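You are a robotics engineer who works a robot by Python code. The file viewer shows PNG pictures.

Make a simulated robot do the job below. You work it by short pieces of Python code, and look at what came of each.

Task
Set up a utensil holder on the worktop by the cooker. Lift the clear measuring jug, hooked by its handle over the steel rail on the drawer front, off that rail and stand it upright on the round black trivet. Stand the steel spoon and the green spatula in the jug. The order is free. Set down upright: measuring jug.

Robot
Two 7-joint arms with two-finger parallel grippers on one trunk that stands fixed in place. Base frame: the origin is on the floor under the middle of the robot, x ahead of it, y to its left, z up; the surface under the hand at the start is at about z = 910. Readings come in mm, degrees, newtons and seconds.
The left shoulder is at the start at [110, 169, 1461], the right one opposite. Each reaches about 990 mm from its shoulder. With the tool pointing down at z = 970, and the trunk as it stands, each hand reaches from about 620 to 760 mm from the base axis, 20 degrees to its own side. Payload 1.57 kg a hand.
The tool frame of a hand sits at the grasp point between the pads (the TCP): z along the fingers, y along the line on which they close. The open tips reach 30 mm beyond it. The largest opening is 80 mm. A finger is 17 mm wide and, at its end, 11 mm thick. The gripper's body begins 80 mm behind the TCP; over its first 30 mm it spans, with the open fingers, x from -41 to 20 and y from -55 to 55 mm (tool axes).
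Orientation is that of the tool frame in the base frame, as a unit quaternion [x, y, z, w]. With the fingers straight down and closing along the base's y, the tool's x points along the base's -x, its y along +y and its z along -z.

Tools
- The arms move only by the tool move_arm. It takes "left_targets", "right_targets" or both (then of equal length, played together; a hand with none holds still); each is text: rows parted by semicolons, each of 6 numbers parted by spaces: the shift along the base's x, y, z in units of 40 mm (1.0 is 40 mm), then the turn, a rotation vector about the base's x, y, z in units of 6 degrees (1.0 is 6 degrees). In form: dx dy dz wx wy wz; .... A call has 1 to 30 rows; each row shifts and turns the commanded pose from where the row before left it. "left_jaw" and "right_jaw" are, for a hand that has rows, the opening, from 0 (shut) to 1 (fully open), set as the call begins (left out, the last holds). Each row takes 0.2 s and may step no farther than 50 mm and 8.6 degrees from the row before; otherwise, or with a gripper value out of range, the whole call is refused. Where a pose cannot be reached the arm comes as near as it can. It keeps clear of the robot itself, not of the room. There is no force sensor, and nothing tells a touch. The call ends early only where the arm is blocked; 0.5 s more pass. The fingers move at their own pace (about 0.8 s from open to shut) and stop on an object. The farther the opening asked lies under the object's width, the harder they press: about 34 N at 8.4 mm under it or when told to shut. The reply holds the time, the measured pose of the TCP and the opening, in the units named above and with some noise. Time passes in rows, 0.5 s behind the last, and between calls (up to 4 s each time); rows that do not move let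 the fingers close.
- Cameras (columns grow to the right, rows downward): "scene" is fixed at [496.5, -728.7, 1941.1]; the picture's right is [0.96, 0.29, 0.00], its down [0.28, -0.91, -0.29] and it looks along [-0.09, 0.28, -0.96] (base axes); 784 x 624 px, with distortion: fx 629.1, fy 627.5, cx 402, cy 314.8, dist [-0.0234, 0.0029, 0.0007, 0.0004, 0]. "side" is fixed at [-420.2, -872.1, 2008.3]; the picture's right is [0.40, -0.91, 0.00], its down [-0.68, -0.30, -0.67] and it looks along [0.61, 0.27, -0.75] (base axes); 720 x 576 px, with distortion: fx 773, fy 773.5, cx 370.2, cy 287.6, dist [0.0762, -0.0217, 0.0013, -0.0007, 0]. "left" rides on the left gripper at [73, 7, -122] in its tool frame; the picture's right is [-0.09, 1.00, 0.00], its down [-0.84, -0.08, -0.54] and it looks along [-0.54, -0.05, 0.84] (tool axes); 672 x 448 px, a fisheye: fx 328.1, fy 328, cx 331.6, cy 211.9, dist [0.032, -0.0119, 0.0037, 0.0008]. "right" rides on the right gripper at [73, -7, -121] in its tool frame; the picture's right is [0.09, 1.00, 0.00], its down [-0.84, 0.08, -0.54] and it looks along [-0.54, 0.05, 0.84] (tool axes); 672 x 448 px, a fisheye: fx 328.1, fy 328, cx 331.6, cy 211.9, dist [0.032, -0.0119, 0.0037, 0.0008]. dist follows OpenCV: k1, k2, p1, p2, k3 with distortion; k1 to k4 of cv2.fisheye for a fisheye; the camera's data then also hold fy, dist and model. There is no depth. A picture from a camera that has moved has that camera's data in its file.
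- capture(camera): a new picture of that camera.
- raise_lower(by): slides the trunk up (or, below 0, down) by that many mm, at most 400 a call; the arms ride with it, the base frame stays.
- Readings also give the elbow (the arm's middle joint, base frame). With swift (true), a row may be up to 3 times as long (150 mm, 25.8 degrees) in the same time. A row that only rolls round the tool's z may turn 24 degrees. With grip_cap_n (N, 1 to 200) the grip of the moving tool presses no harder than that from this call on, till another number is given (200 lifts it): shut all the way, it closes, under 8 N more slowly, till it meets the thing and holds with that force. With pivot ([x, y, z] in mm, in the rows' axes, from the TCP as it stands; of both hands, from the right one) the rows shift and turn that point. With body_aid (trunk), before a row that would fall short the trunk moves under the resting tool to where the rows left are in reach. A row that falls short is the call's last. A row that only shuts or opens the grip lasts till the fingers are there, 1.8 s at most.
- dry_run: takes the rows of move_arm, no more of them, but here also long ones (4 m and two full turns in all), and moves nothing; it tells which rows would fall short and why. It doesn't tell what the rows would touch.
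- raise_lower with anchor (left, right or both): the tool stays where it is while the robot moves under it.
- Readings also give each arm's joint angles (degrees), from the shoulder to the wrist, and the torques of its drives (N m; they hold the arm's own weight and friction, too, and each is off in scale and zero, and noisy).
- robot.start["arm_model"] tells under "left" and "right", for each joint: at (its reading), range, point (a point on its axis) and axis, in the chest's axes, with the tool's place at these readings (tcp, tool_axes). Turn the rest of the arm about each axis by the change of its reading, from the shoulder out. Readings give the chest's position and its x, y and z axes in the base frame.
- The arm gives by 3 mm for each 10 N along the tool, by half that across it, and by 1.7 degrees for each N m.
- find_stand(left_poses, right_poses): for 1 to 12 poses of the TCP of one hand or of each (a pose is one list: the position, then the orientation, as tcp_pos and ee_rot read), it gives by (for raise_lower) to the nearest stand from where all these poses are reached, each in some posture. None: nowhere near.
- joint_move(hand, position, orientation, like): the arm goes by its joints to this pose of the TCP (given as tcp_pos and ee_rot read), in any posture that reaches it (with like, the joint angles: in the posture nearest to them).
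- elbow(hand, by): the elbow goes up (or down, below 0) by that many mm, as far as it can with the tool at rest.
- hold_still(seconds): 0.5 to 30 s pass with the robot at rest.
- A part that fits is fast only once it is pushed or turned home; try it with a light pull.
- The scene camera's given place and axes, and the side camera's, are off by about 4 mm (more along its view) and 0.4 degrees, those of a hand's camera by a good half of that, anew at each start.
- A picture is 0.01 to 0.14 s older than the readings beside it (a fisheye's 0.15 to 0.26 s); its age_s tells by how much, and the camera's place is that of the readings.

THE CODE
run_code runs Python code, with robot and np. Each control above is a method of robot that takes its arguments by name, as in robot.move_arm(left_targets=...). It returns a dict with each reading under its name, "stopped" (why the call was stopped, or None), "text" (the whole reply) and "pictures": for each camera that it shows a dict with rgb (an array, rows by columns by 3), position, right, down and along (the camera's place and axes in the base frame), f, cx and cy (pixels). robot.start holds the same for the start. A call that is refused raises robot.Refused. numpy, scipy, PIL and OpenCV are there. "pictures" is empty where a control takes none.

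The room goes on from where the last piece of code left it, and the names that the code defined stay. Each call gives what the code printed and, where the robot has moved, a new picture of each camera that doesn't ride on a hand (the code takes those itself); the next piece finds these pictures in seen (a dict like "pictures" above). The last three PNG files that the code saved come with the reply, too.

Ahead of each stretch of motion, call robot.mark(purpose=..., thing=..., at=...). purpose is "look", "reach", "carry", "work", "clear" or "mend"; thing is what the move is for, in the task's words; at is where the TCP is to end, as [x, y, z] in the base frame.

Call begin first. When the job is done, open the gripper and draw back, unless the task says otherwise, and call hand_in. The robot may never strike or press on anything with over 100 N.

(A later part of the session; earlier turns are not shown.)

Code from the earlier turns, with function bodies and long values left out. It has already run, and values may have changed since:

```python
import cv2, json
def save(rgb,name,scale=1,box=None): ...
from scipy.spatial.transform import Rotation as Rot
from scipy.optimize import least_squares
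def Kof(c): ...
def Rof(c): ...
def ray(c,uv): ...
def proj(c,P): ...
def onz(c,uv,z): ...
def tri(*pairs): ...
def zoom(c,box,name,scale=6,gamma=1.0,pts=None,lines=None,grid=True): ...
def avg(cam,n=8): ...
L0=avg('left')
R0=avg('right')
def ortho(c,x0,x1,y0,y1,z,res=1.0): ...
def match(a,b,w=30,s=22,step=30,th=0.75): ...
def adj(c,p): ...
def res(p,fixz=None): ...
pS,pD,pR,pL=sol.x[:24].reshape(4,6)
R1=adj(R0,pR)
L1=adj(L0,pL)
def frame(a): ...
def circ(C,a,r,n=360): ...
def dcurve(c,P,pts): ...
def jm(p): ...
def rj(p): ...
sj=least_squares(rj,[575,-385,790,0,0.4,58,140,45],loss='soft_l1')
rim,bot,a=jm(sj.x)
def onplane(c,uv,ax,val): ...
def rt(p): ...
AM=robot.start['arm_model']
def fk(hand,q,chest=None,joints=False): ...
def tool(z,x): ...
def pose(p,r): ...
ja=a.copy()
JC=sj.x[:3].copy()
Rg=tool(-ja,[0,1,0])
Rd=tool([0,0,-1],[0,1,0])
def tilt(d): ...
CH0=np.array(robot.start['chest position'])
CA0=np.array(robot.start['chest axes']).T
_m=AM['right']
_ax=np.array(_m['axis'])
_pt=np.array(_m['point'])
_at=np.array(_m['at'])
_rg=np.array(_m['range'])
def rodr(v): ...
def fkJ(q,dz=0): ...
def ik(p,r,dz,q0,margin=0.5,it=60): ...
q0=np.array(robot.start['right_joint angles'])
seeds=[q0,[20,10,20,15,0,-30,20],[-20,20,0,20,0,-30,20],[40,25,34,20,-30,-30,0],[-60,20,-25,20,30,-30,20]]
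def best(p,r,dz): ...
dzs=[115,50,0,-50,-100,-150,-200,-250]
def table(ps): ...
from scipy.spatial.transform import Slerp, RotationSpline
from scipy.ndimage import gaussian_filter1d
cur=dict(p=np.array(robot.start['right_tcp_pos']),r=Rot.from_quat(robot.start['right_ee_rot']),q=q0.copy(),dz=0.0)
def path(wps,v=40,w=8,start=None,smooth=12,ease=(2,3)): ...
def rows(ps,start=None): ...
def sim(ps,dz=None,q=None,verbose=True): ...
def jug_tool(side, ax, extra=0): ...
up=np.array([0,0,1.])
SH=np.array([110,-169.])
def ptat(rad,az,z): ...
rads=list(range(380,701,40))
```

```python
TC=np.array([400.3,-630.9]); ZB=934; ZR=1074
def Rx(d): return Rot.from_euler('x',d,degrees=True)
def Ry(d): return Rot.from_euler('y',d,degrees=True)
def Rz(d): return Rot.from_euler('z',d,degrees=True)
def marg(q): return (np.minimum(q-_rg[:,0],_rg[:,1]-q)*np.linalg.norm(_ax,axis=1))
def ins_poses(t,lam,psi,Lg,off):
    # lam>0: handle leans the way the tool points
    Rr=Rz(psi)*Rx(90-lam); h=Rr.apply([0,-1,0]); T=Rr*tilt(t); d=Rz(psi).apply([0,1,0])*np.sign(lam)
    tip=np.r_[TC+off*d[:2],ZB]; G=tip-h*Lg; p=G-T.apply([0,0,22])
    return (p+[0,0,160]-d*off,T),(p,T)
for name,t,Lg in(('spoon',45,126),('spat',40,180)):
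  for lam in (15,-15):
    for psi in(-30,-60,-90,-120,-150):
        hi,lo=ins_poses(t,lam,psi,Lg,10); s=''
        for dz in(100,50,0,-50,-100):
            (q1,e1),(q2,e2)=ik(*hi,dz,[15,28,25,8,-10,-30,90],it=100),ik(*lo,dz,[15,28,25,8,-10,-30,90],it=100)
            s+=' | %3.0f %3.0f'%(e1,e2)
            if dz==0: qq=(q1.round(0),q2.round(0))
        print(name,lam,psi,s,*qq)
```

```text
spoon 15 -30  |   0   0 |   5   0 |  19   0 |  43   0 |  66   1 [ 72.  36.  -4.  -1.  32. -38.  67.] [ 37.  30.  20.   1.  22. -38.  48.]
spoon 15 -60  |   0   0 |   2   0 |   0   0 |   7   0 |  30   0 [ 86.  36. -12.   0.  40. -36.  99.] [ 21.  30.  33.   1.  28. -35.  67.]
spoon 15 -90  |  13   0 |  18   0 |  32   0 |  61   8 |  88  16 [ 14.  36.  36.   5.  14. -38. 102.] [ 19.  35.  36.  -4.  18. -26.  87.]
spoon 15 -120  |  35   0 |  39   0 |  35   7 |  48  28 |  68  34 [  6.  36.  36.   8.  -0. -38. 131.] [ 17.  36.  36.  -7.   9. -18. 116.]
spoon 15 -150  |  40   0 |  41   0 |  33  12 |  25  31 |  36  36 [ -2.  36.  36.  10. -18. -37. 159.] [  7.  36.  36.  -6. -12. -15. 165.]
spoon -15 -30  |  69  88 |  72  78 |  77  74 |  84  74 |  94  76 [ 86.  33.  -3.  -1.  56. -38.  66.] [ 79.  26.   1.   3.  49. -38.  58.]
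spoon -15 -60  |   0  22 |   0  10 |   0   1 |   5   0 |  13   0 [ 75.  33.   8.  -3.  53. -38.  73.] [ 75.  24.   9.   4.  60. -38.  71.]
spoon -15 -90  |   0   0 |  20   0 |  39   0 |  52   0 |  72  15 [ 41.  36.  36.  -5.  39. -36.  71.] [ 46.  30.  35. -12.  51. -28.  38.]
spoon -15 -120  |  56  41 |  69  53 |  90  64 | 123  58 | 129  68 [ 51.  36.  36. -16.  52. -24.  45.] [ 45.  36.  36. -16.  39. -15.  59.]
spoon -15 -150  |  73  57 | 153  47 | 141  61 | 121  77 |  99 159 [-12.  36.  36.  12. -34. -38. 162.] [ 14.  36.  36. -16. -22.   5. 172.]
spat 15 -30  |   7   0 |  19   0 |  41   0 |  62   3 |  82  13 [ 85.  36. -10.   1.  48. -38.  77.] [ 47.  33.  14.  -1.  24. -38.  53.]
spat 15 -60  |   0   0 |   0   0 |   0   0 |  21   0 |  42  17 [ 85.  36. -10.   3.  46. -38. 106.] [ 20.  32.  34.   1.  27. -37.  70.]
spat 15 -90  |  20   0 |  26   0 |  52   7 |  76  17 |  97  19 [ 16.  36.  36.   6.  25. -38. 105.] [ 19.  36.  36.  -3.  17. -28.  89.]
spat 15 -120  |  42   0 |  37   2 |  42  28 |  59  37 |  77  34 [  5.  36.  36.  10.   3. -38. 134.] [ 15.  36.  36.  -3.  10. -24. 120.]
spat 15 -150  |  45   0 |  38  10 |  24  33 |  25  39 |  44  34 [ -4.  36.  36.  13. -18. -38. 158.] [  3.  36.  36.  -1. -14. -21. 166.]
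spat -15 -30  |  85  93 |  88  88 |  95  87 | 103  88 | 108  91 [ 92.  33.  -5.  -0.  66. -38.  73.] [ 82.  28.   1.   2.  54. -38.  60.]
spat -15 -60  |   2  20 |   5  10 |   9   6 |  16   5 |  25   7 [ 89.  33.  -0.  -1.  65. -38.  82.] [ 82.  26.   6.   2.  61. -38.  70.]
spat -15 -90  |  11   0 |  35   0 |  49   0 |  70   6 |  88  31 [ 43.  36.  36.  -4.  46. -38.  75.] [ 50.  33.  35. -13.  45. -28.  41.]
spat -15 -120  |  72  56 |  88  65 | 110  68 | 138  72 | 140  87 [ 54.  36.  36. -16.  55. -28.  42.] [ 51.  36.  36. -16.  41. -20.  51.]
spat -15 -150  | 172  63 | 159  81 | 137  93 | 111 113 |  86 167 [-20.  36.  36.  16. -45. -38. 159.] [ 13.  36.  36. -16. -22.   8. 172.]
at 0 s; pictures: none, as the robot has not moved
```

```python
_n=np.linalg.norm(_ax,axis=1)
def ikm(p,r,dz,q0,it=80,gain=1.0):
    # IK with a null-space push away from the joint limits
    q=np.array(q0,float); Rm=r.as_matrix(); lo=_rg[:,0]+.3; hi=_rg[:,1]-.3; q=q.clip(lo,hi); W=1/_n
    for k in range(it):
        P,Rt,J,pts=fkJ(q,dz)
        e=np.r_[np.array(p)-P,np.degrees(cv2.Rodrigues(Rm@Rt.T)[0].ravel())*3]
        g=gain*3*(np.exp(-(q-_rg[:,0])*_n/8)-np.exp(-(_rg[:,1]-q)*_n/8))*(k<it-8)
        w=W.copy()
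        for _ in range(3):
            Jw=J*w; A=Jw.T@np.linalg.inv(Jw@Jw.T+0.1*np.eye(6)); gg=g*(w>0)
            dq=w*(A@e+gg-A@(Jw@gg))
            bad=((q>=hi-1e-6)&(dq>0))|((q<=lo+1e-6)&(dq<0))
            if not bad.any(): break
            w[bad]=0
        s=np.abs(dq/W).max()
        if s>20: dq*=20/s
        q=(q+dq).clip(lo,hi)
        if s<0.03: break
    return q,np.linalg.norm(e)
seeds=[[15,28,25,8,-10,-30,90],[60,5,0,25,0,-20,150],[60,5,0,25,0,-20,-150],[90,25,-20,10,40,-30,100],[30,10,20,25,40,-20,90]]
def bestm(p,r,dz):
    out=[ikm(p,r,dz,s,it=50) for s in seeds]
    out.sort(key=lambda o:(o[1] if o[1]>1 else 0)-marg(o[0]).min()*0.01)
    q,e=out[0]; return q,(marg(q).min() if e<1 else -e)
import time; t0=time.time()
for name,t,Lg in(('spoon',45,126),('spat',35,180)):
  for lam in (15,-15):
    for psi in(-45,-60,-75,-90,-120,-150,180):
        hi,lo=ins_poses(t,lam,psi,Lg,10); s=''
        for dz in(110,50,-50):
            (q1,e1),(q2,e2)=bestm(*hi,dz),bestm(*lo,dz)
            s+=' | %3.0f %3.0f'%(e1,e2)
            if dz==50: qq=(q1.round(0),q2.round(0))
        print(name,lam,psi,s,*qq)
print(time.time()-t0)
```

```text
spoon 15 -45  |   9  17 |   5  15 | -22   9 [ 81.  34.  -9.   1.  35. -37.  83.] [ 35.  28.  23.  -0.  28. -34.  56.]
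spoon 15 -60  |  13  21 |   9  18 |  -5  13 [ 94.  33. -18.   4.  37. -36. 104.] [ 94.  24. -19.   6.  20. -33.  98.]
spoon 15 -75  |  17  29 |  12  22 |   3  17 [102.  32. -24.   6.  33. -35. 123.] [100.  24. -25.   7.  13. -31. 113.]
spoon 15 -90  |  11  19 |  14  13 |   4  12 [109.  31. -29.   7.  27. -33. 140.] [106.  23. -29.   6.   6. -28. 129.]
spoon 15 -120  |   5  11 |   0  11 | -13   4 [114.  36. -35.   4.  22. -28. 172.] [ 29.  33.  29. -11.  27. -13. 103.]
spoon 15 -150  |   1  12 | -25   9 | -22   1 [ 78.  20. -36.  24. -66. -39. 162.] [ 18.  34.  30. -10.  -0. -10. 160.]
spoon 15 180  |   6   6 | -18   7 | -29   9 [  76.   21.  -36.   21.  -76.  -39. -165.] [  67.   15.  -24.   23.  -61.  -36. -165.]
spoon -15 -45  | -38 -64 | -40 -47 | -52 -42 [ 86.  30.  -2.   0.  58. -39.  70.] [ 68.  21.  11.   9.  59. -39.  68.]
spoon -15 -60  |   5 -27 |   4 -10 |  -4   4 [ 75.  31.   8.  -3.  53. -38.  68.] [ 74.  22.  10.   4.  61. -37.  68.]
spoon -15 -75  |  17  38 |  15  18 |  11  16 [118.  25. -22.   7.  52. -34. 105.] [109.  19. -15.   8.  45. -33.  86.]
spoon -15 -90  |  18  27 |  15  24 |   7  18 [ 70.  18.  23.  23. 102. -34. 148.] [ 72.  12.  18.  21.  91. -31. 121.]
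spoon -15 -120  |   3  23 |   3  11 |   9   1 [  73.   18.   19.   36.   83.  -35. -148.] [ 84.   6.  -3.  34.  42. -35. 155.]
spoon -15 -150  | -28   8 | -25   3 |   1 -35 [ 58.  20. -36.  37. -88. -35. 124.] [105.  26. -34. -15.  39.  14. 151.]
spoon -15 180  |  -4  29 |   8  16 |  10  -3 [ 28.  18. -15.  34. -91. -35. 164.] [  23.    7.   -5.   33.  -65.  -33. -156.]
spat 15 -45  |   6  12 |   1  10 | -33   6 [ 67.  36.   2.  -1.  38. -39.  77.] [ 83.  27. -10.   3.  37. -36.  80.]
spat 15 -60  |  11  20 |   7  16 | -11  11 [ 93.  33. -14.   4.  48. -37. 105.] [ 32.  31.  28.  -3.  34. -33.  62.]
spat 15 -75  |  16  26 |  12  21 |   3  17 [103.  32. -22.   7.  44. -35. 125.] [105.  24. -25.   7.  24. -31. 113.]
spat 15 -90  |  10  15 |  16  10 |   4  11 [111.  31. -28.   9.  35. -33. 142.] [111.  24. -31.   7.  15. -27. 127.]
spat 15 -120  |   1   6 |  -3   9 | -20   1 [120.  37. -36.   6.  28. -27. 172.] [107.  32. -32.  -3.  20. -14. 158.]
spat 15 -150  |   1  10 | -17   9 | -23   1 [ 77.  22. -36.  25. -66. -39. 160.] [ 71.  15. -27.  28. -50. -36. 156.]
spat 15 180  |   4  10 |   1   7 | -18   5 [104.  32. -35.  -3. 149.  20.  67.] [ 84.  33. -20. -15. 105.   8. 115.]
spat -15 -45  | -54 -70 | -56 -63 | -61 -57 [ 86.  32.   1.  -3.  66. -39.  67.] [ 76.  25.   8.   1.  64. -39.  60.]
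spat -15 -60  |  -5 -36 |  -6 -19 | -15  -8 [ 88.  30.   1.  -0.  67. -39.  78.] [ 82.  22.   6.   5.  70. -39.  73.]
spat -15 -75  |  14  30 |  13  15 |  10  13 [119.  25. -20.   8.  64. -35. 106.] [111.  20. -13.   7.  57. -34.  85.]
spat -15 -90  |  22  25 |  19  24 |  12  21 [ 75.  19.  21.  23. 109. -33. 148.] [ 77.  12.  18.  20. 101. -31. 119.]
spat -15 -120  |  -8  18 |  -7   7 |   8 -10 [  89.   18.    2.   37.   73.  -39. -157.] [ 91.   5.  -4.  35.  50. -34. 155.]
spat -15 -150  | -60   4 | -46 -13 | -14 -64 [ 54.  24. -36.  37. -99. -35. 122.] [ 76.  -4. -36.  37.  -0. -25. 105.]
spat -15 180  |   4  27 |  10  14 |  18   4 [  29.   20.  -24.   35. -101.  -28.  159.] [  15.    7.   -4.   34.  -74.  -32. -157.]
22.879080295562744
at 0 s; pictures: none, as the robot has not moved
```

```python
Ra=jug_tool(1,ja,0); Rb=jug_tool(1,up,0)
g=JC+np.array([57.5,0,0])+Ra.apply([0,0,8])
P1=g-Ra.apply([0,0,85])+[0,0,100]
print(g,P1)
mid=Slerp([0,1],Rot.concatenate([cur['r'],Ra]))(0.55)
ps=path([([565,-510,1075],mid),(P1,Ra)],v=35,w=7.5)
q,e=sim(ps)
print(robot.dry_run(right_targets=rows(ps))['text'])
q,e=sim(path([(g,Ra),(g+ja*115,Ra)],start=(P1-[0,0,100],Ra)),dz=-100,q=q)
```

```text
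[ 637.91127172 -391.49004435  773.5667926 ] [ 645.00728624 -371.58099804  955.8970814 ]
[ 429. -604. 1126.] [  1.  33.  34.   5.  -8. -37. -71.] 0.1
[ 445. -593. 1120.] [ -2.  32.  35.   5.  -7. -37. -63.] 0.0
[ 465. -580. 1112.] [ -5.  33.  35.   4.  -8. -35. -54.] 0.2
[ 485. -566. 1105.] [ -7.  32.  35.   4.  -8. -34. -44.] 0.2
[ 505. -552. 1097.] [-10.  32.  35.   3.  -7. -34. -34.] 0.1
[ 525. -538. 1090.] [-12.  31.  34.   3.  -6. -33. -23.] 0.0
[ 545. -524. 1082.] [-13.  31.  33.   4.  -5. -33. -13.] 0.1
[ 563. -508. 1072.] [-15.  30.  32.   4.  -5. -32.  -2.] 0.1
[ 578. -487. 1055.] [-17.  29.  32.   3.  -3. -32.   9.] 0.1
[ 592. -464. 1035.] [-19.  28.  31.   3.  -2. -31.  20.] 0.1
[ 605. -441. 1016.] [-21.  26.  30.   3.  -1. -31.  31.] 0.1
[ 618. -418.  996.] [-21.  25.  28.   3.  -0. -30.  43.] 0.2
[ 631. -396.  976.] [-20.  24.  25.   4.  -1. -31.  55.] 0.1
[ 642. -377.  961.] [-18.  24.  21.   5.  -1. -31.  65.] 0.2
[ 645. -372.  956.] [-17.  23.  20.   5.  -2. -31.  68.] 0.1
every row is in reach
[ 644. -374.  846.] [-15.  23.  19.   5.  -2. -31.  68.] 0.2
[ 642. -381.  816.] [ -9.  22.  15.   6.  -2. -31.  71.] 0.2
[ 639. -387.  791.] [  0.  21.   9.   8.  -6. -31.  74.] 0.2
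[ 638. -383.  808.] [ -8.  21.  15.   6.  -2. -31.  71.] 0.2
[ 638. -374.  845.] [-17.  23.  21.   5.  -1. -31.  67.] 0.1
[ 638. -367.  875.] [-22.  24.  24.   4.  -2. -31.  65.] 0.2
[ 638. -364.  885.] [-23.  25.  24.   4.  -3. -31.  65.] 0.1
at 0 s; pictures: scene, side
```

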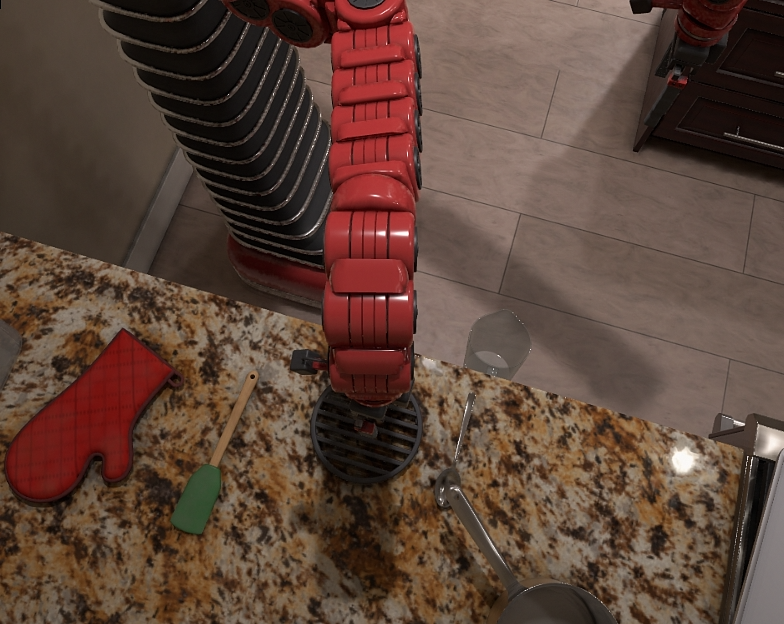

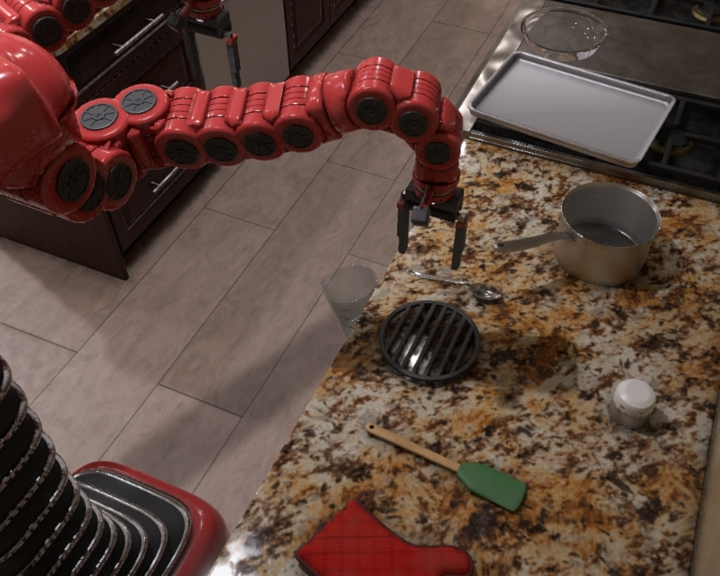

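```python
def upd(r):
    global last
    last=r
    cur['q']=np.array(r['right_joint angles']); cur['dz']=r['chest position'][2]-CH0[2]
    cur['mp']=np.array(r['right_tcp_pos']); cur['mr']=Rot.from_quat(r['right_ee_rot'])
    print('t',r['time_s'],'stopped',r['stopped'],'tcp',cur['mp'],'err',(cur['mp']-cur['p']).round(1),'rot err',np.degrees((cur['mr']*cur['r'].inv()).as_rotvec()).round(1),'open',r['right_opening'],'q',cur['q'],'dz',round(cur['dz'],1))
    print('   torques',r['right_joint torques'],'elbow',r['right_elbow'])
def go(ps,jaw=None,**kw):
    k=dict(right_targets=rows(ps)); k.update(kw)
    if jaw is not None: k['right_jaw']=jaw
    r=robot.move_arm(**k); cur['p'],cur['r']=np.array(ps[-1][0],float),ps[-1][1]; upd(r)
    if r['stopped']: print(r['text'])
    return r
def trunk(by):
    r=robot.raise_lower(by=by); cur['p']=cur['p']+[0,0,by]; upd(r); return r
def handcam(hand='right',n=4):
    c=avg(hand,n); c0=R0 if hand=='right' else L0; c1=R1 if hand=='right' else L1
    # carry the start's correction along in the camera's own axes
    A0,A1,A=Rof(c0),Rof(c1),Rof(c)
    c['raw']=dict(c)
    c['position']=c['position']+A.T@(A0@(c1['position']-c0['position']))
    M=A1@A0.T@A; c['right'],c['down'],c['along']=M
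    return c
P1=g-Ra.apply([0,0,85])+[0,0,120]
ps=path([([565,-510,1080],mid),(P1,Ra)],v=35,w=7.5)
robot.mark(purpose='reach',thing='clear measuring jug',at=[float(x) for x in g])
r=go(ps,jaw=0.55)
R2=handcam()
zoom(R2,(0,0,672,448),'a.png',2,gamma=0.7,lines=[rim,bot])
```

```text
t 4.2 stopped None tcp [ 643.6 -372.   976.6] err [-1.4 -0.4  0.7] rot err [-0.   0.1 -0. ] open 43.9 q [-23.   26.7  24.4   2.   -6.9 -29.9  64.2] dz 2.4
   torques [-0.67, 16.64, 0.68, 2.52, -0.34, 0.05, 0.08] elbow [490.9, -221.8, 1259.5]
at 4 s; pictures: scene, side, a.png
```

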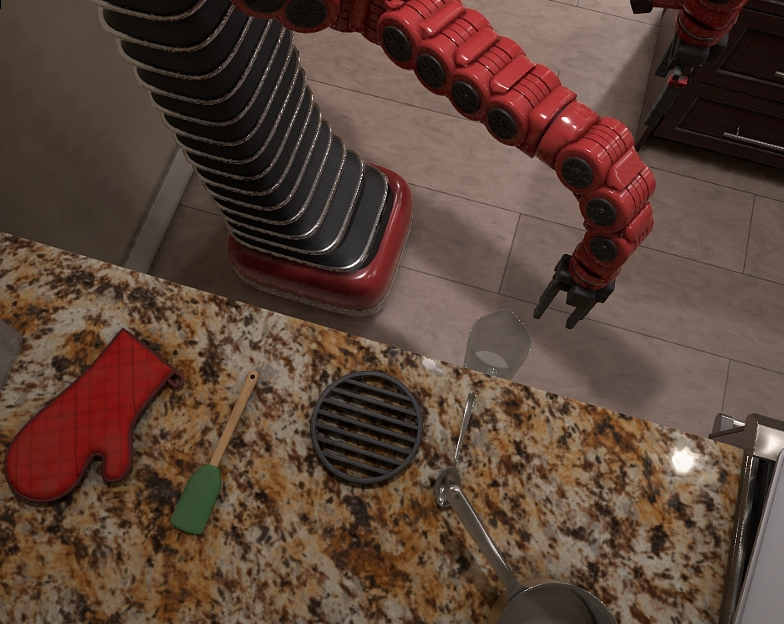

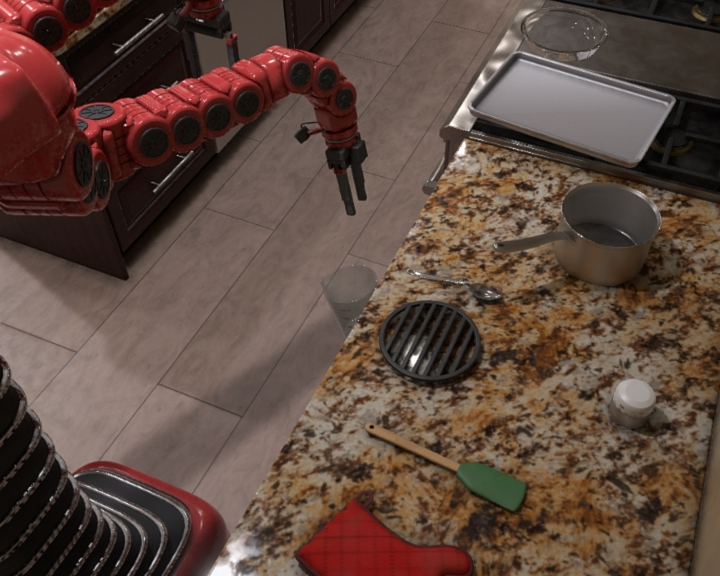

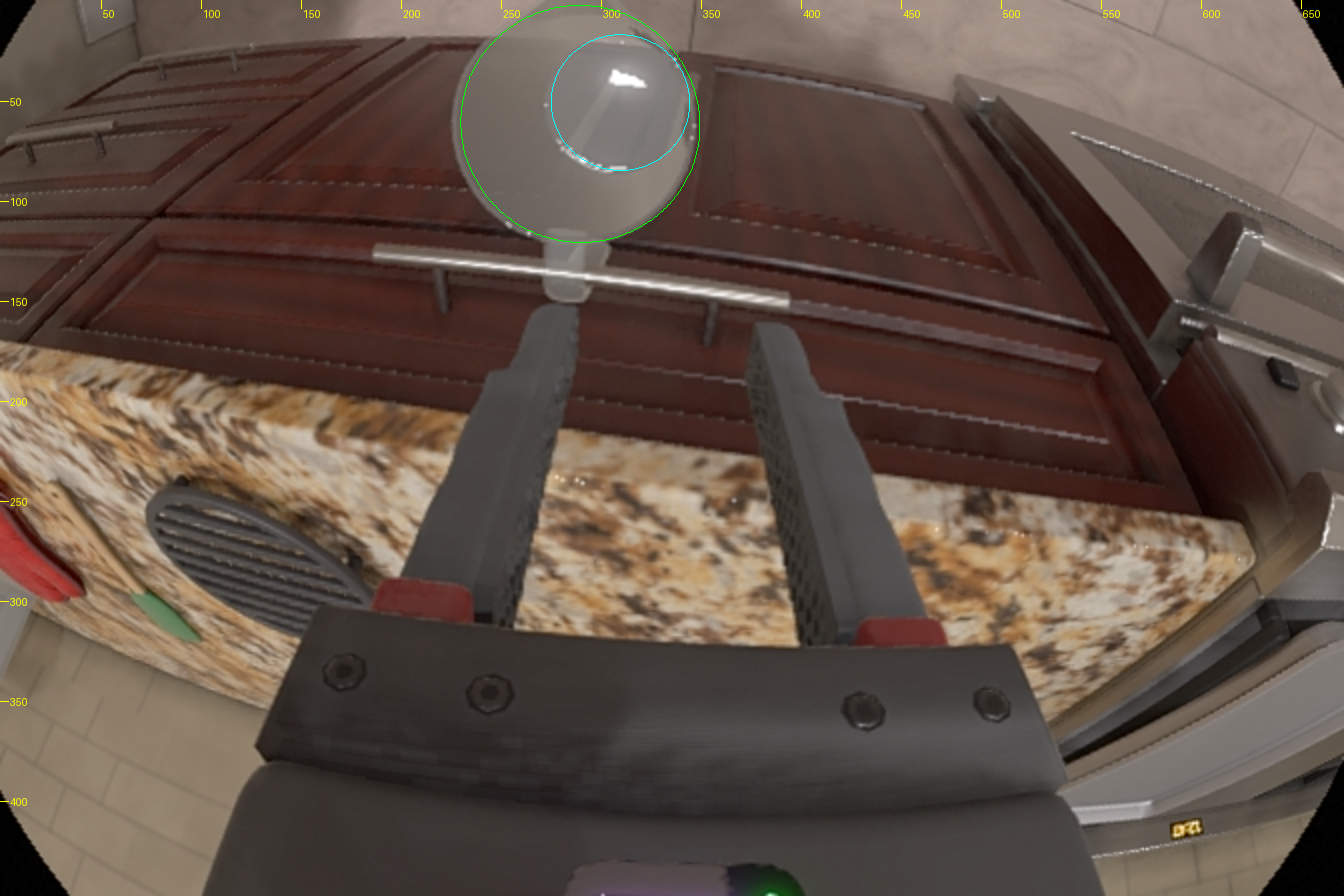

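```python
S2=adj(avg('scene',4),pS); D2=adj(avg('side',4),pD)
r=trunk(-120)
R3=handcam(); L3=handcam('left')
zoom(R3,(0,0,672,448),'a.png',2,gamma=0.7,lines=[rim,bot])
zoom(R2,(210,0,410,190),'b.png',6,gamma=0.8)
zoom(L3,(0,0,220,200),'c.png',5,gamma=0.7,lines=[rim,bot])
```

```text
t 6.4 stopped None tcp [ 644.2 -372.1  857.2] err [-0.8 -0.5  1.3] rot err [-0.   0.1  0.1] open 43.9 q [-23.   27.   24.4   1.8  -7.6 -29.8  64.1] dz -119.5
   torques [-0.6, 16.58, 0.53, 2.75, -0.27, -0.05, 0.06] elbow [491.7, -220.1, 1139.9]
at 6 s; pictures: scene, side, a.png, b.png, c.png
```

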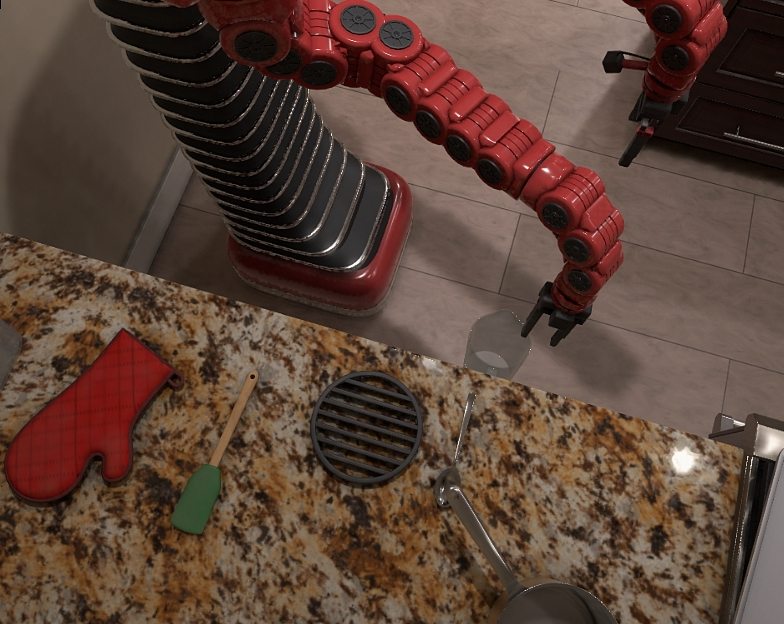

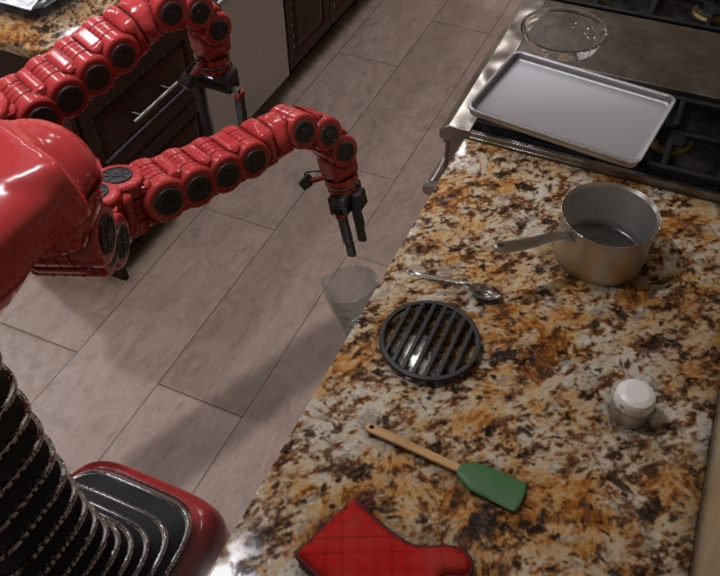

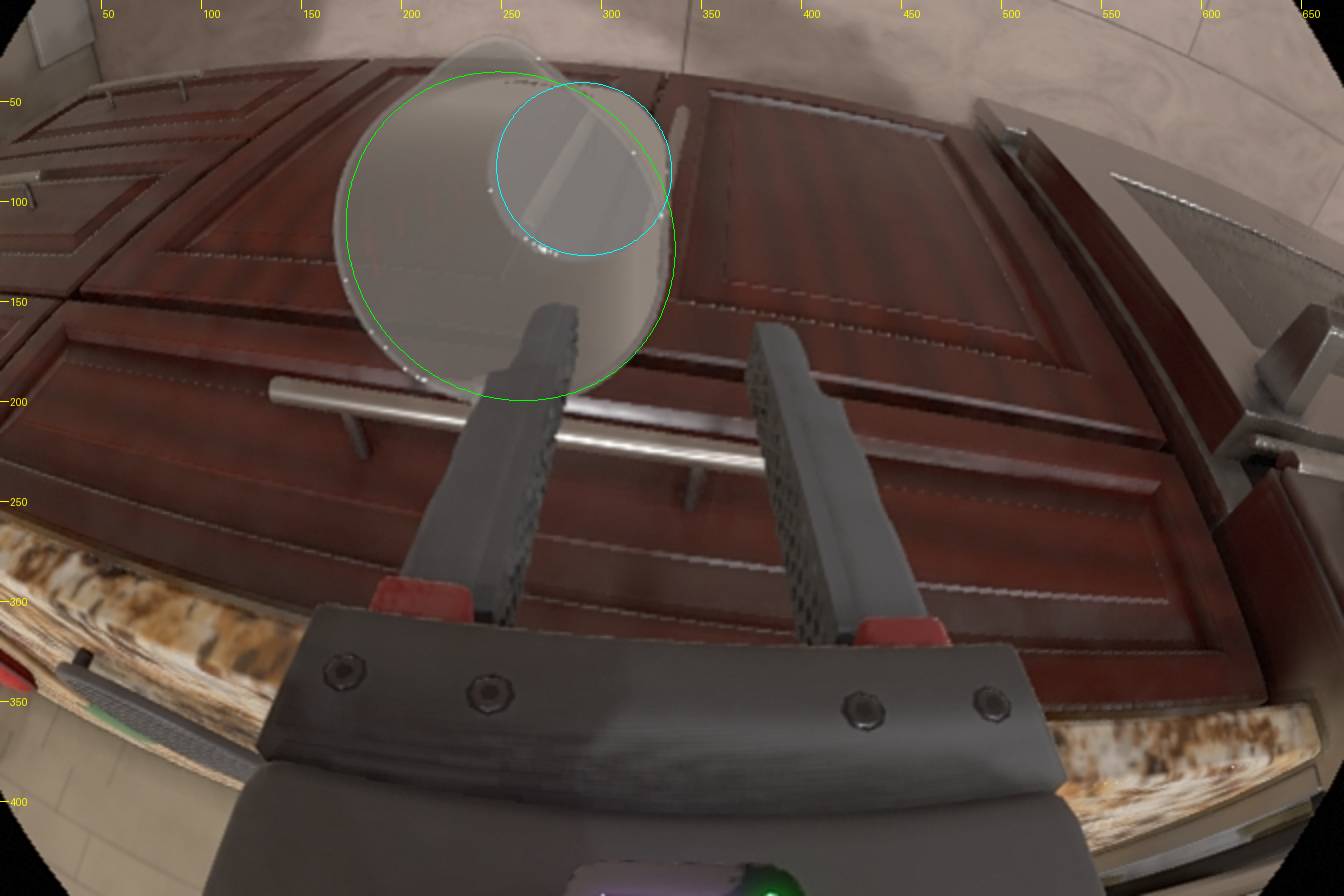

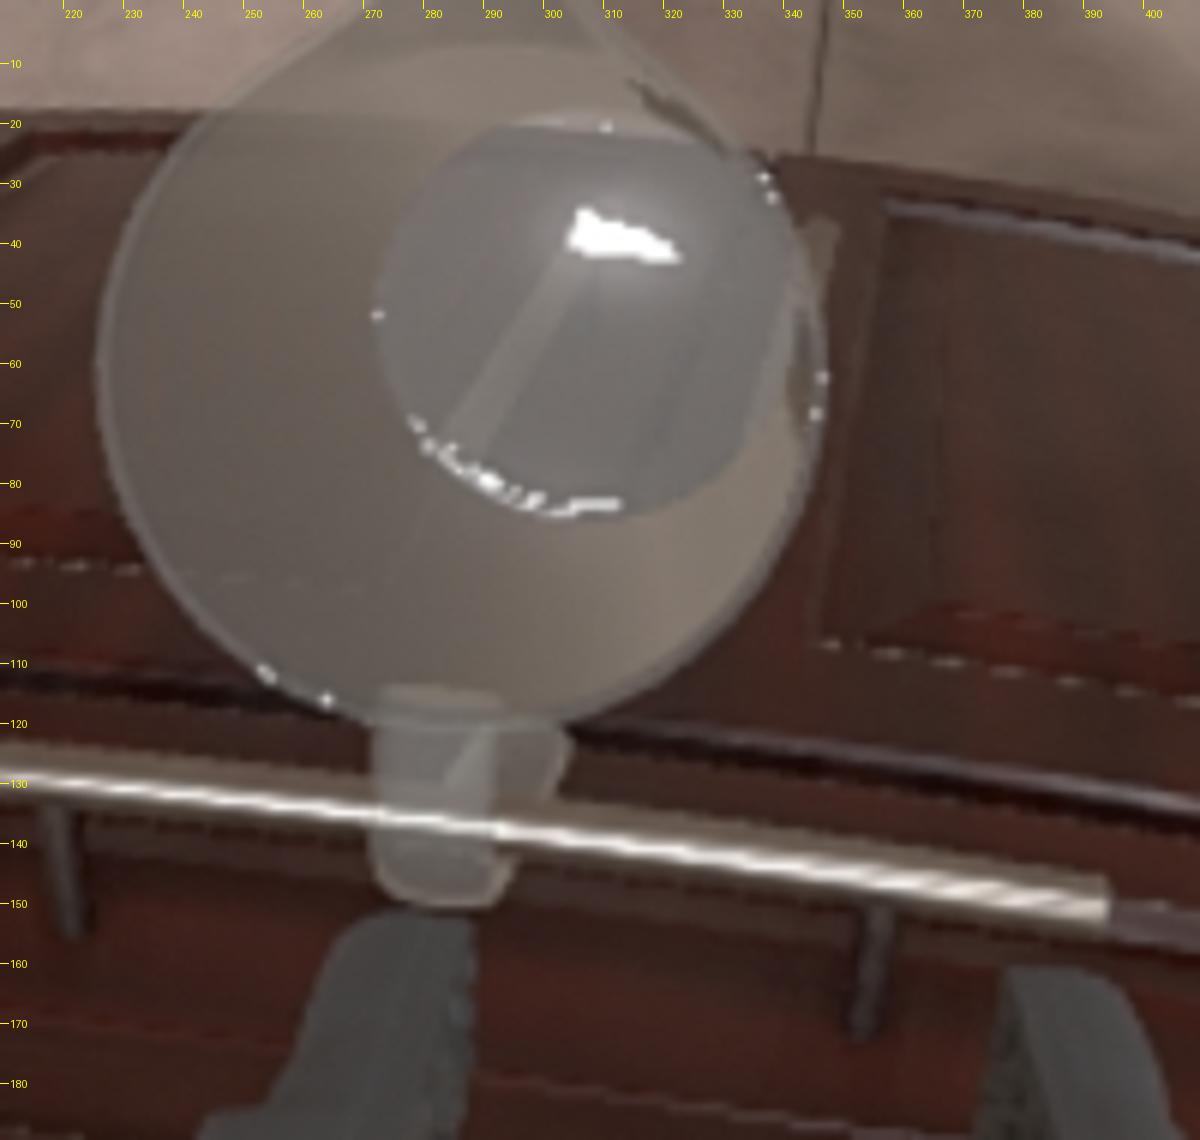

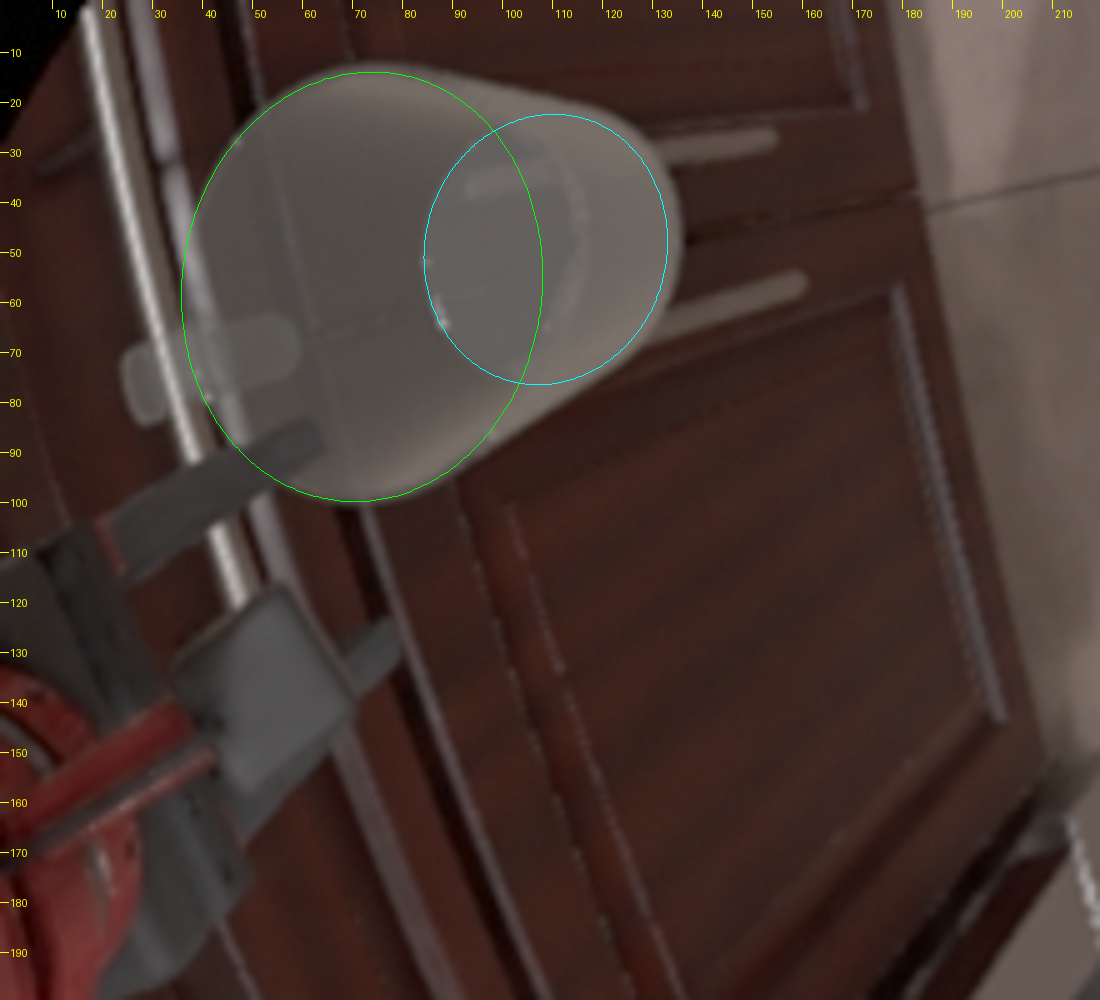

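```python
print('rail left end',tri((R2,(186,125.5)),(R3,(134.5,194))))
print('rail right end',tri((R2,(394,149.5)),(L1,(99.5,123))))
print('post1 foot',tri((R2,(221,155)),(R3,(181.5,228)),(L1,(58,24)),(L3,(7,34))))
print('post2 foot',tri((R2,(353,172)),(R3,(344.5,254)),(L1,(80,106.5))))
print('hook tip',tri((R2,(296,120)),(L1,(98.5,56)),(L3,(59.5,68.5))))
print('hook outer',tri((R2,(283,150.5)),(L1,(73.5,61)),(L3,(24.5,77))))
print('hook root',tri((R2,(283,114)),(L1,(93,55)),(L3,(45,70))))
# yz rays
def yz(c,uv):
    d=ray(c,uv); o=c['position']; return lambda y:o[2]+d[2]*(y-o[1])/d[1]
import itertools
for n,l in dict(rail=[(R2,(283,135.5)),(R3,(255,213)),(L1,(81.5,57.5)),(L3,(34.5,75))],outer=[(R2,(283,150.5)),(L1,(73.3,61)),(L3,(24.5,77))],tip=[(R2,(298,120)),(L1,(98.7,56)),(L3,(59.5,68.5))]).items():
    print(n)
    for c,uv in l: print('   ',[round(yz(c,uv)(y)) for y in(-460,-470,-480,-490,-500,-510)])
rimR2=[(226,60),(229,40),(237,25),(229,82),(238,100),(253,112),(270,119.5),(300,120),(320,111),(335,97),(344,79),(347,62),(344,43),(337,29)]
botR2=[(272,52),(276,35),(288,22.5),(279,71),(291,80),(305,85.5),(320,84)]
rimR3=[(166,115),(169,90),(180,68),(171,139),(184,166),(203,185),(222,196),(290,195),(310,180),(325,160),(333,135),(332,112)]
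botR3=[(244,85),(247,66),(245,95),(262,119),(277,126.5),(295,127)]
def rj2(p):
    rim,bot,a=jm(p)
    return np.concatenate([0.5*rj(p),dcurve(R2,rim,rimR2),dcurve(R2,bot,botR2),dcurve(R3,rim,rimR3),dcurve(R3,bot,botR3)])
sj2=least_squares(rj2,sj.x,loss='soft_l1'); print(sj2.x.round(3),rj2(sj2.x).round(1))
rim,bot,ja=jm(sj2.x); JC=sj2.x[:3].copy(); print(ja,np.degrees(np.arctan2(ja[1],ja[2])))
zoom(R3,(140,0,420,230),'a.png',4,gamma=0.7,lines=[rim,bot])
```

```text
rail left end (array([ 461.3, -471.6,  785.9]), [array([-0., -0.]), array([0., 0.])])
rail right end (array([ 701. , -469.9,  785.6]), [array([1.4, 0.4]), array([-0.1, -0.9])])
post1 foot (array([ 504.1, -505.9,  787.9]), [array([ 1.2, -1.3]), array([-0. , -0.8]), array([-0.6, -0.2]), array([-1. ,  0.1])])
post2 foot (array([ 660.6, -503. ,  790.3]), [array([ 1. , -1.5]), array([ 1.2, -0.3]), array([-1.4, -0.5])])
hook tip (array([ 580.7, -502.9,  694.4]), [array([ 3.7, -1.4]), array([-0.6, -0.9]), array([-1.4, -1. ])])
hook outer (array([ 578.7, -493. ,  783.1]), [array([ 0.8, -0.8]), array([-0.6, -0.3]), array([-0. ,  0.2])])
hook root (array([ 581.3, -443.9,  784.2]), [array([ 3.1, -1.3]), array([-0.5, -0.7]), array([-1.1, -0.7])])
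rail
    [803, 789, 774, 759, 745, 730]
    [797, 788, 779, 770, 761, 752]
    [796, 784, 773, 761, 749, 738]
    [791, 782, 773, 764, 755, 747]
outer
    [829, 815, 802, 789, 775, 762]
    [819, 808, 797, 786, 775, 763]
    [811, 802, 794, 786, 777, 769]
tip
    [769, 753, 736, 720, 703, 687]
    [748, 735, 722, 709, 696, 683]
    [735, 725, 715, 705, 695, 684]
[ 5.78287e+02 -3.88780e+02  7.84925e+02  5.00000e-03  2.44000e-01
  5.92610e+01  1.42147e+02  4.78870e+01] [-0.9 -1.2 -1.4 -0.9 -0.3 -0.3  0.1  0.3  0.3  0.3  0.6  0.6  0.6  0.5
  0.2 -0.4 -0.3 -0.  -0.2  0.2  0.8  0.5  0.1  0.  -0.  -0.3 -0.5 -0.7
 -0.9 -0.9 -1.  -0.8  0.   0.4  0.8  0.4  0.9  0.5 -0.2 -1.1 -0.8 -0.3
 -0.1  0.   0.6  0.5 -0.9 -0.8 -0.6  0.1  0.1  0.4 -0.9 -0.5  0.3  0.5
  0.2  1.4  0.2 -0.1 -0.5 -0.8 -0.5 -0.4  0.2  0.3  0.1  0.1  0.  -0.4
 -0.1 -1.2  0.3  1.   0.1  0.2 -0.3 -0.6  0.5  0.7  0.8 -0.1 -1.  -0.3
  0.5  0.1  0.   0.5  0.6  0.1  0.1 -0.8]
[0.00506112 0.2370581  0.97148229] 13.713150873673584
at 6 s; pictures: a.png
```

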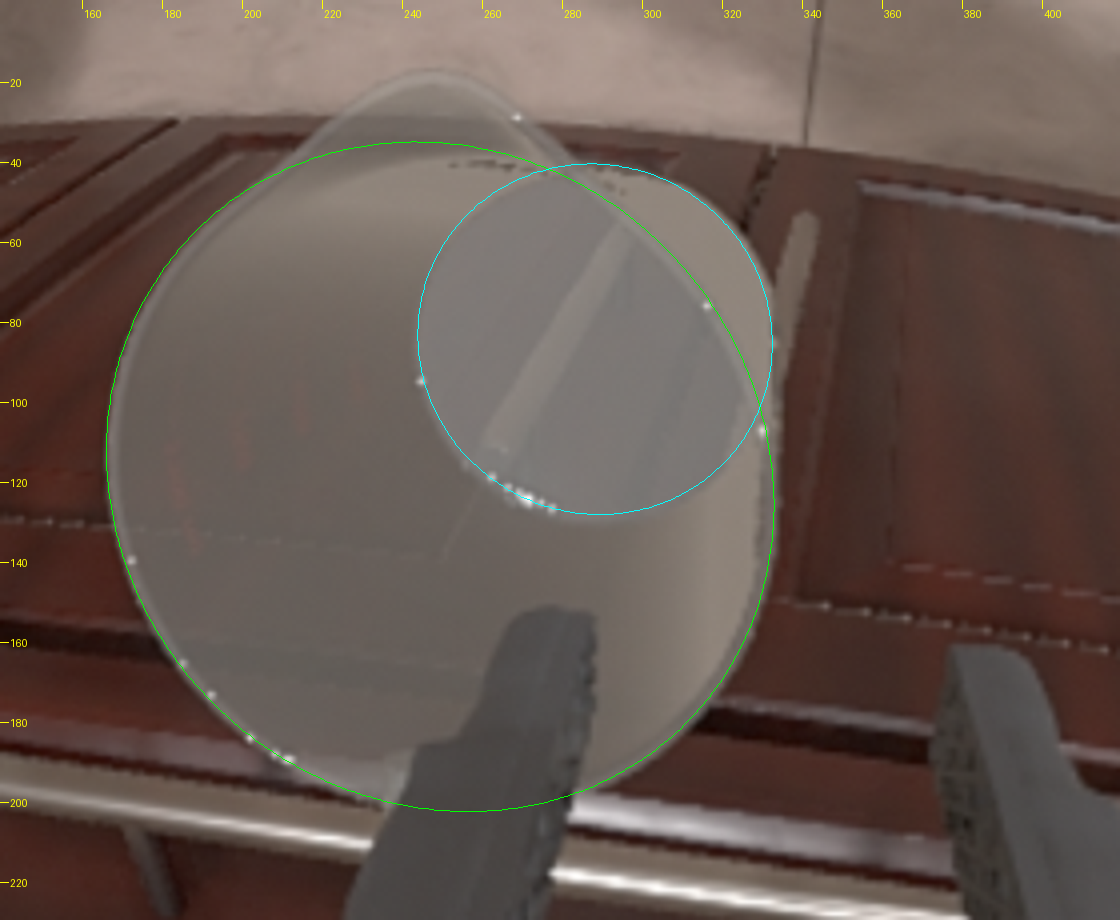

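```python
Ra=jug_tool(1,ja,0)
g=JC+np.array([58.3,0,0])+Ra.apply([0,0,8])
ps=path([(g-Ra.apply([0,0,45]),Ra,25),(g,Ra,18)],smooth=10)
print(len(ps),robot.dry_run(right_targets=rows(ps))['text'])
robot.mark(purpose='reach',thing='clear measuring jug',at=[float(x) for x in g])
r=go(ps)
R4=handcam(n=2)
zoom(R4,(0,0,672,448),'a.png',2,gamma=0.7,lines=[rim,bot])
```

```text
6 every row is in reach
t 8.1 stopped None tcp [ 632.7 -390.6  776.9] err [-3.2  0.1 -0.3] rot err [-0.2  0.2 -0.1] open 43.9 q [-12.1  24.8  18.1   0.6  -5.6 -26.3  67.4] dz -118.4
   torques [-0.88, 19.28, 1.54, 2.72, -0.24, -0.08, 0.05] elbow [490.9, -244.4, 1093.1]
at 8 s; pictures: scene, side, a.png
```

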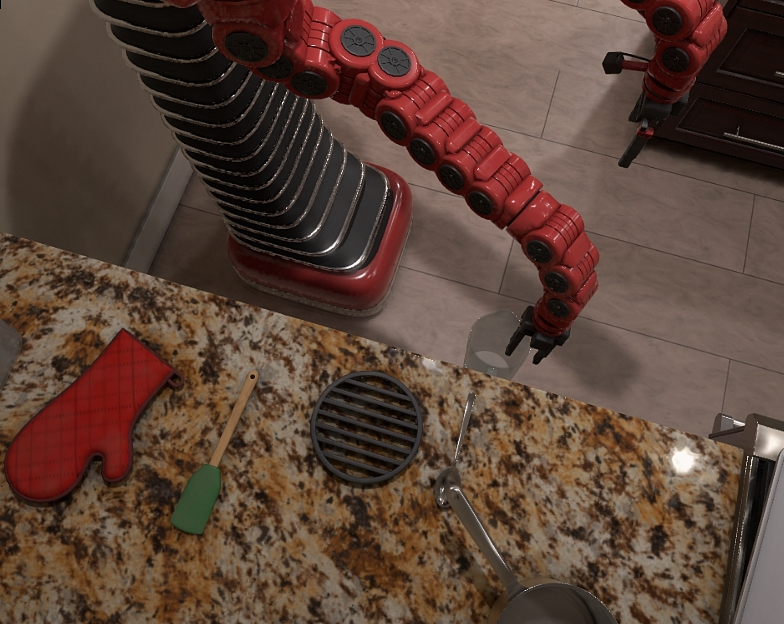

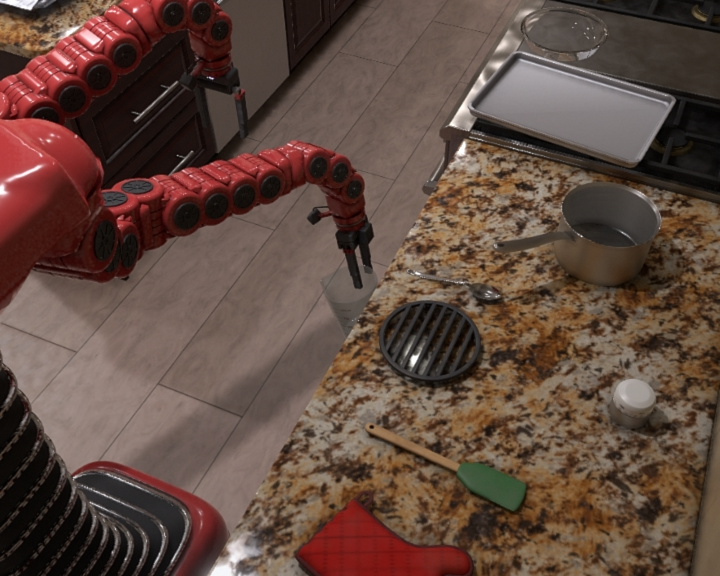

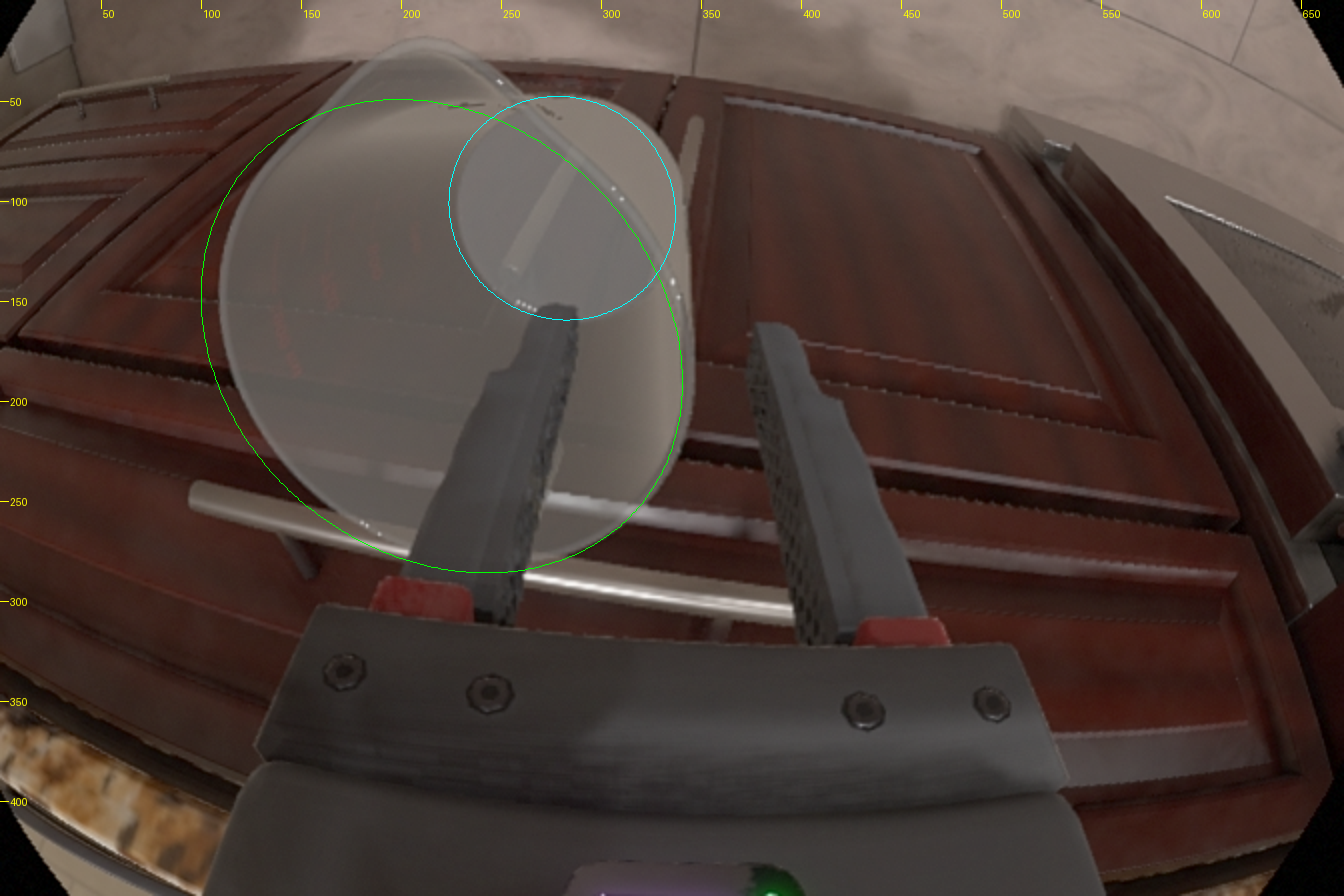

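```python
R4=handcam(n=4)
print(R4['raw']['position'],R4['position'],R4['age_s'])
zoom(R4,(60,0,460,330),'a.png',3,gamma=0.7,lines=[rim,bot])
print(robot.capture(camera='right')['text'])
```

```text
[ 635.9 -292.7  878.3] [ 636.45730827 -291.43290075  880.83808266] 0.216
taken
at 8 s; pictures: a.png
```

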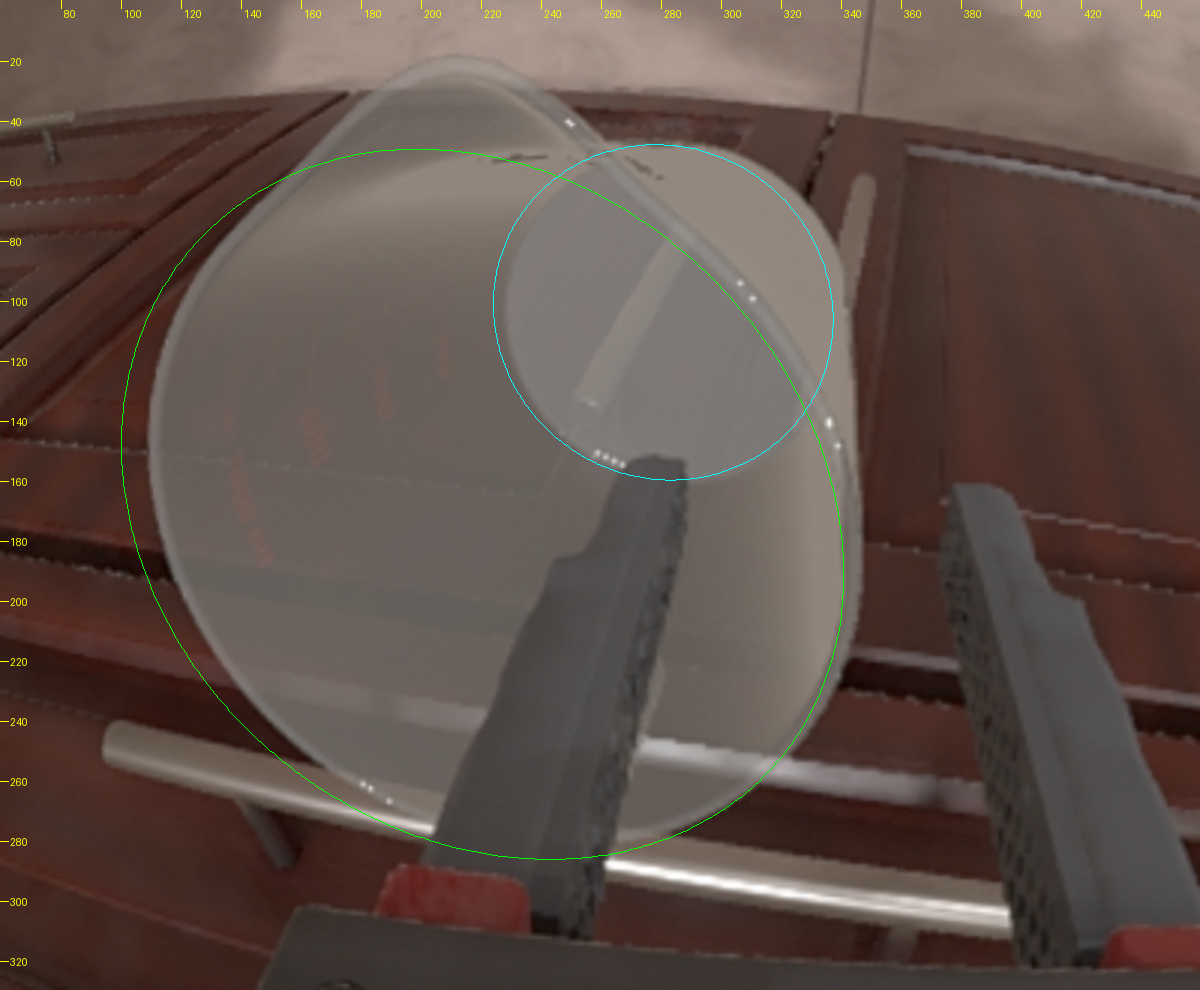

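```python
rimR4=[(109.3,145),(111,120),(119,95),(133,78),(112,175),(121,203),(138,230),(160,252),(180,265),(275,279.5),(295,271.5),(318,255),(337,230),(346,200),(347,178),(343,152),(332,125)]
botR4=[(228,100),(231,80),(241,63),(231,120),(243,140),(258,152),(300,158),(315,150),(327,138)]
def r4(p):
    pp=np.r_[p[:5],59.3,142,47.9]; rim,bot,a=jm(pp)
    return np.concatenate([dcurve(R4,rim,rimR4),dcurve(R4,bot,botR4)])
s4=least_squares(r4,sj2.x[:5],loss='soft_l1'); print(s4.x.round(3),r4(s4.x).round(1))
def totool(c,P,tp=None,tr=None):
    tp=cur['mp'] if tp is None else tp; tr=cur['mr'] if tr is None else tr
    return tr.inv().apply(np.array(P)-tp)
print('rim centre in tool',totool(R4,s4.x[:3]).round(1))
# finger tips (inner corner, camera side) on the tool plane x=+6
def ontool(c,uv,ax,val):
    o=totool(c,c['position']); d=cur['mr'].inv().apply(ray(c,uv)); return o+d*(val-o[ax])/d[ax]
for uv in [(287.5,153),(377.5,161)]: print(ontool(R4,uv,2,30).round(1), ontool(R4['raw'],uv,2,30).round(1))
print(totool(R4,R4['position']),totool(R4,R4['raw']['position']))
print('rail end',proj(R4,[461.3,-471.6,785.9]),'seen (96,247)')
```

```text
[ 5.80691e+02 -3.88893e+02  7.81669e+02  1.10000e-02  2.51000e-01] [-2.3 -0.7  1.2 -0.  -1.5 -0.   0.7  1.1  0.9  0.6 -0.1 -0.6 -0.2 -0.3
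 -0.1  0.3  0.2 -1.   0.2  1.4 -0.7 -0.3  0.2  1.  -0.3 -1.3]
rim centre in tool [  1.5 -52.2  -0.3]
[  5.9 -22.3  30. ] [  6.5 -22.4  30. ]
[ 5.8 24.  30. ] [ 6.3 23.1 30. ]
[  71.47710857   -6.26680386 -124.5114697 ] [  70.86189657   -6.58052925 -121.70414229]
rail end [ 88.56196324 252.43972776] seen (96,247)
at 8 s; pictures: none, as the robot has not moved
```

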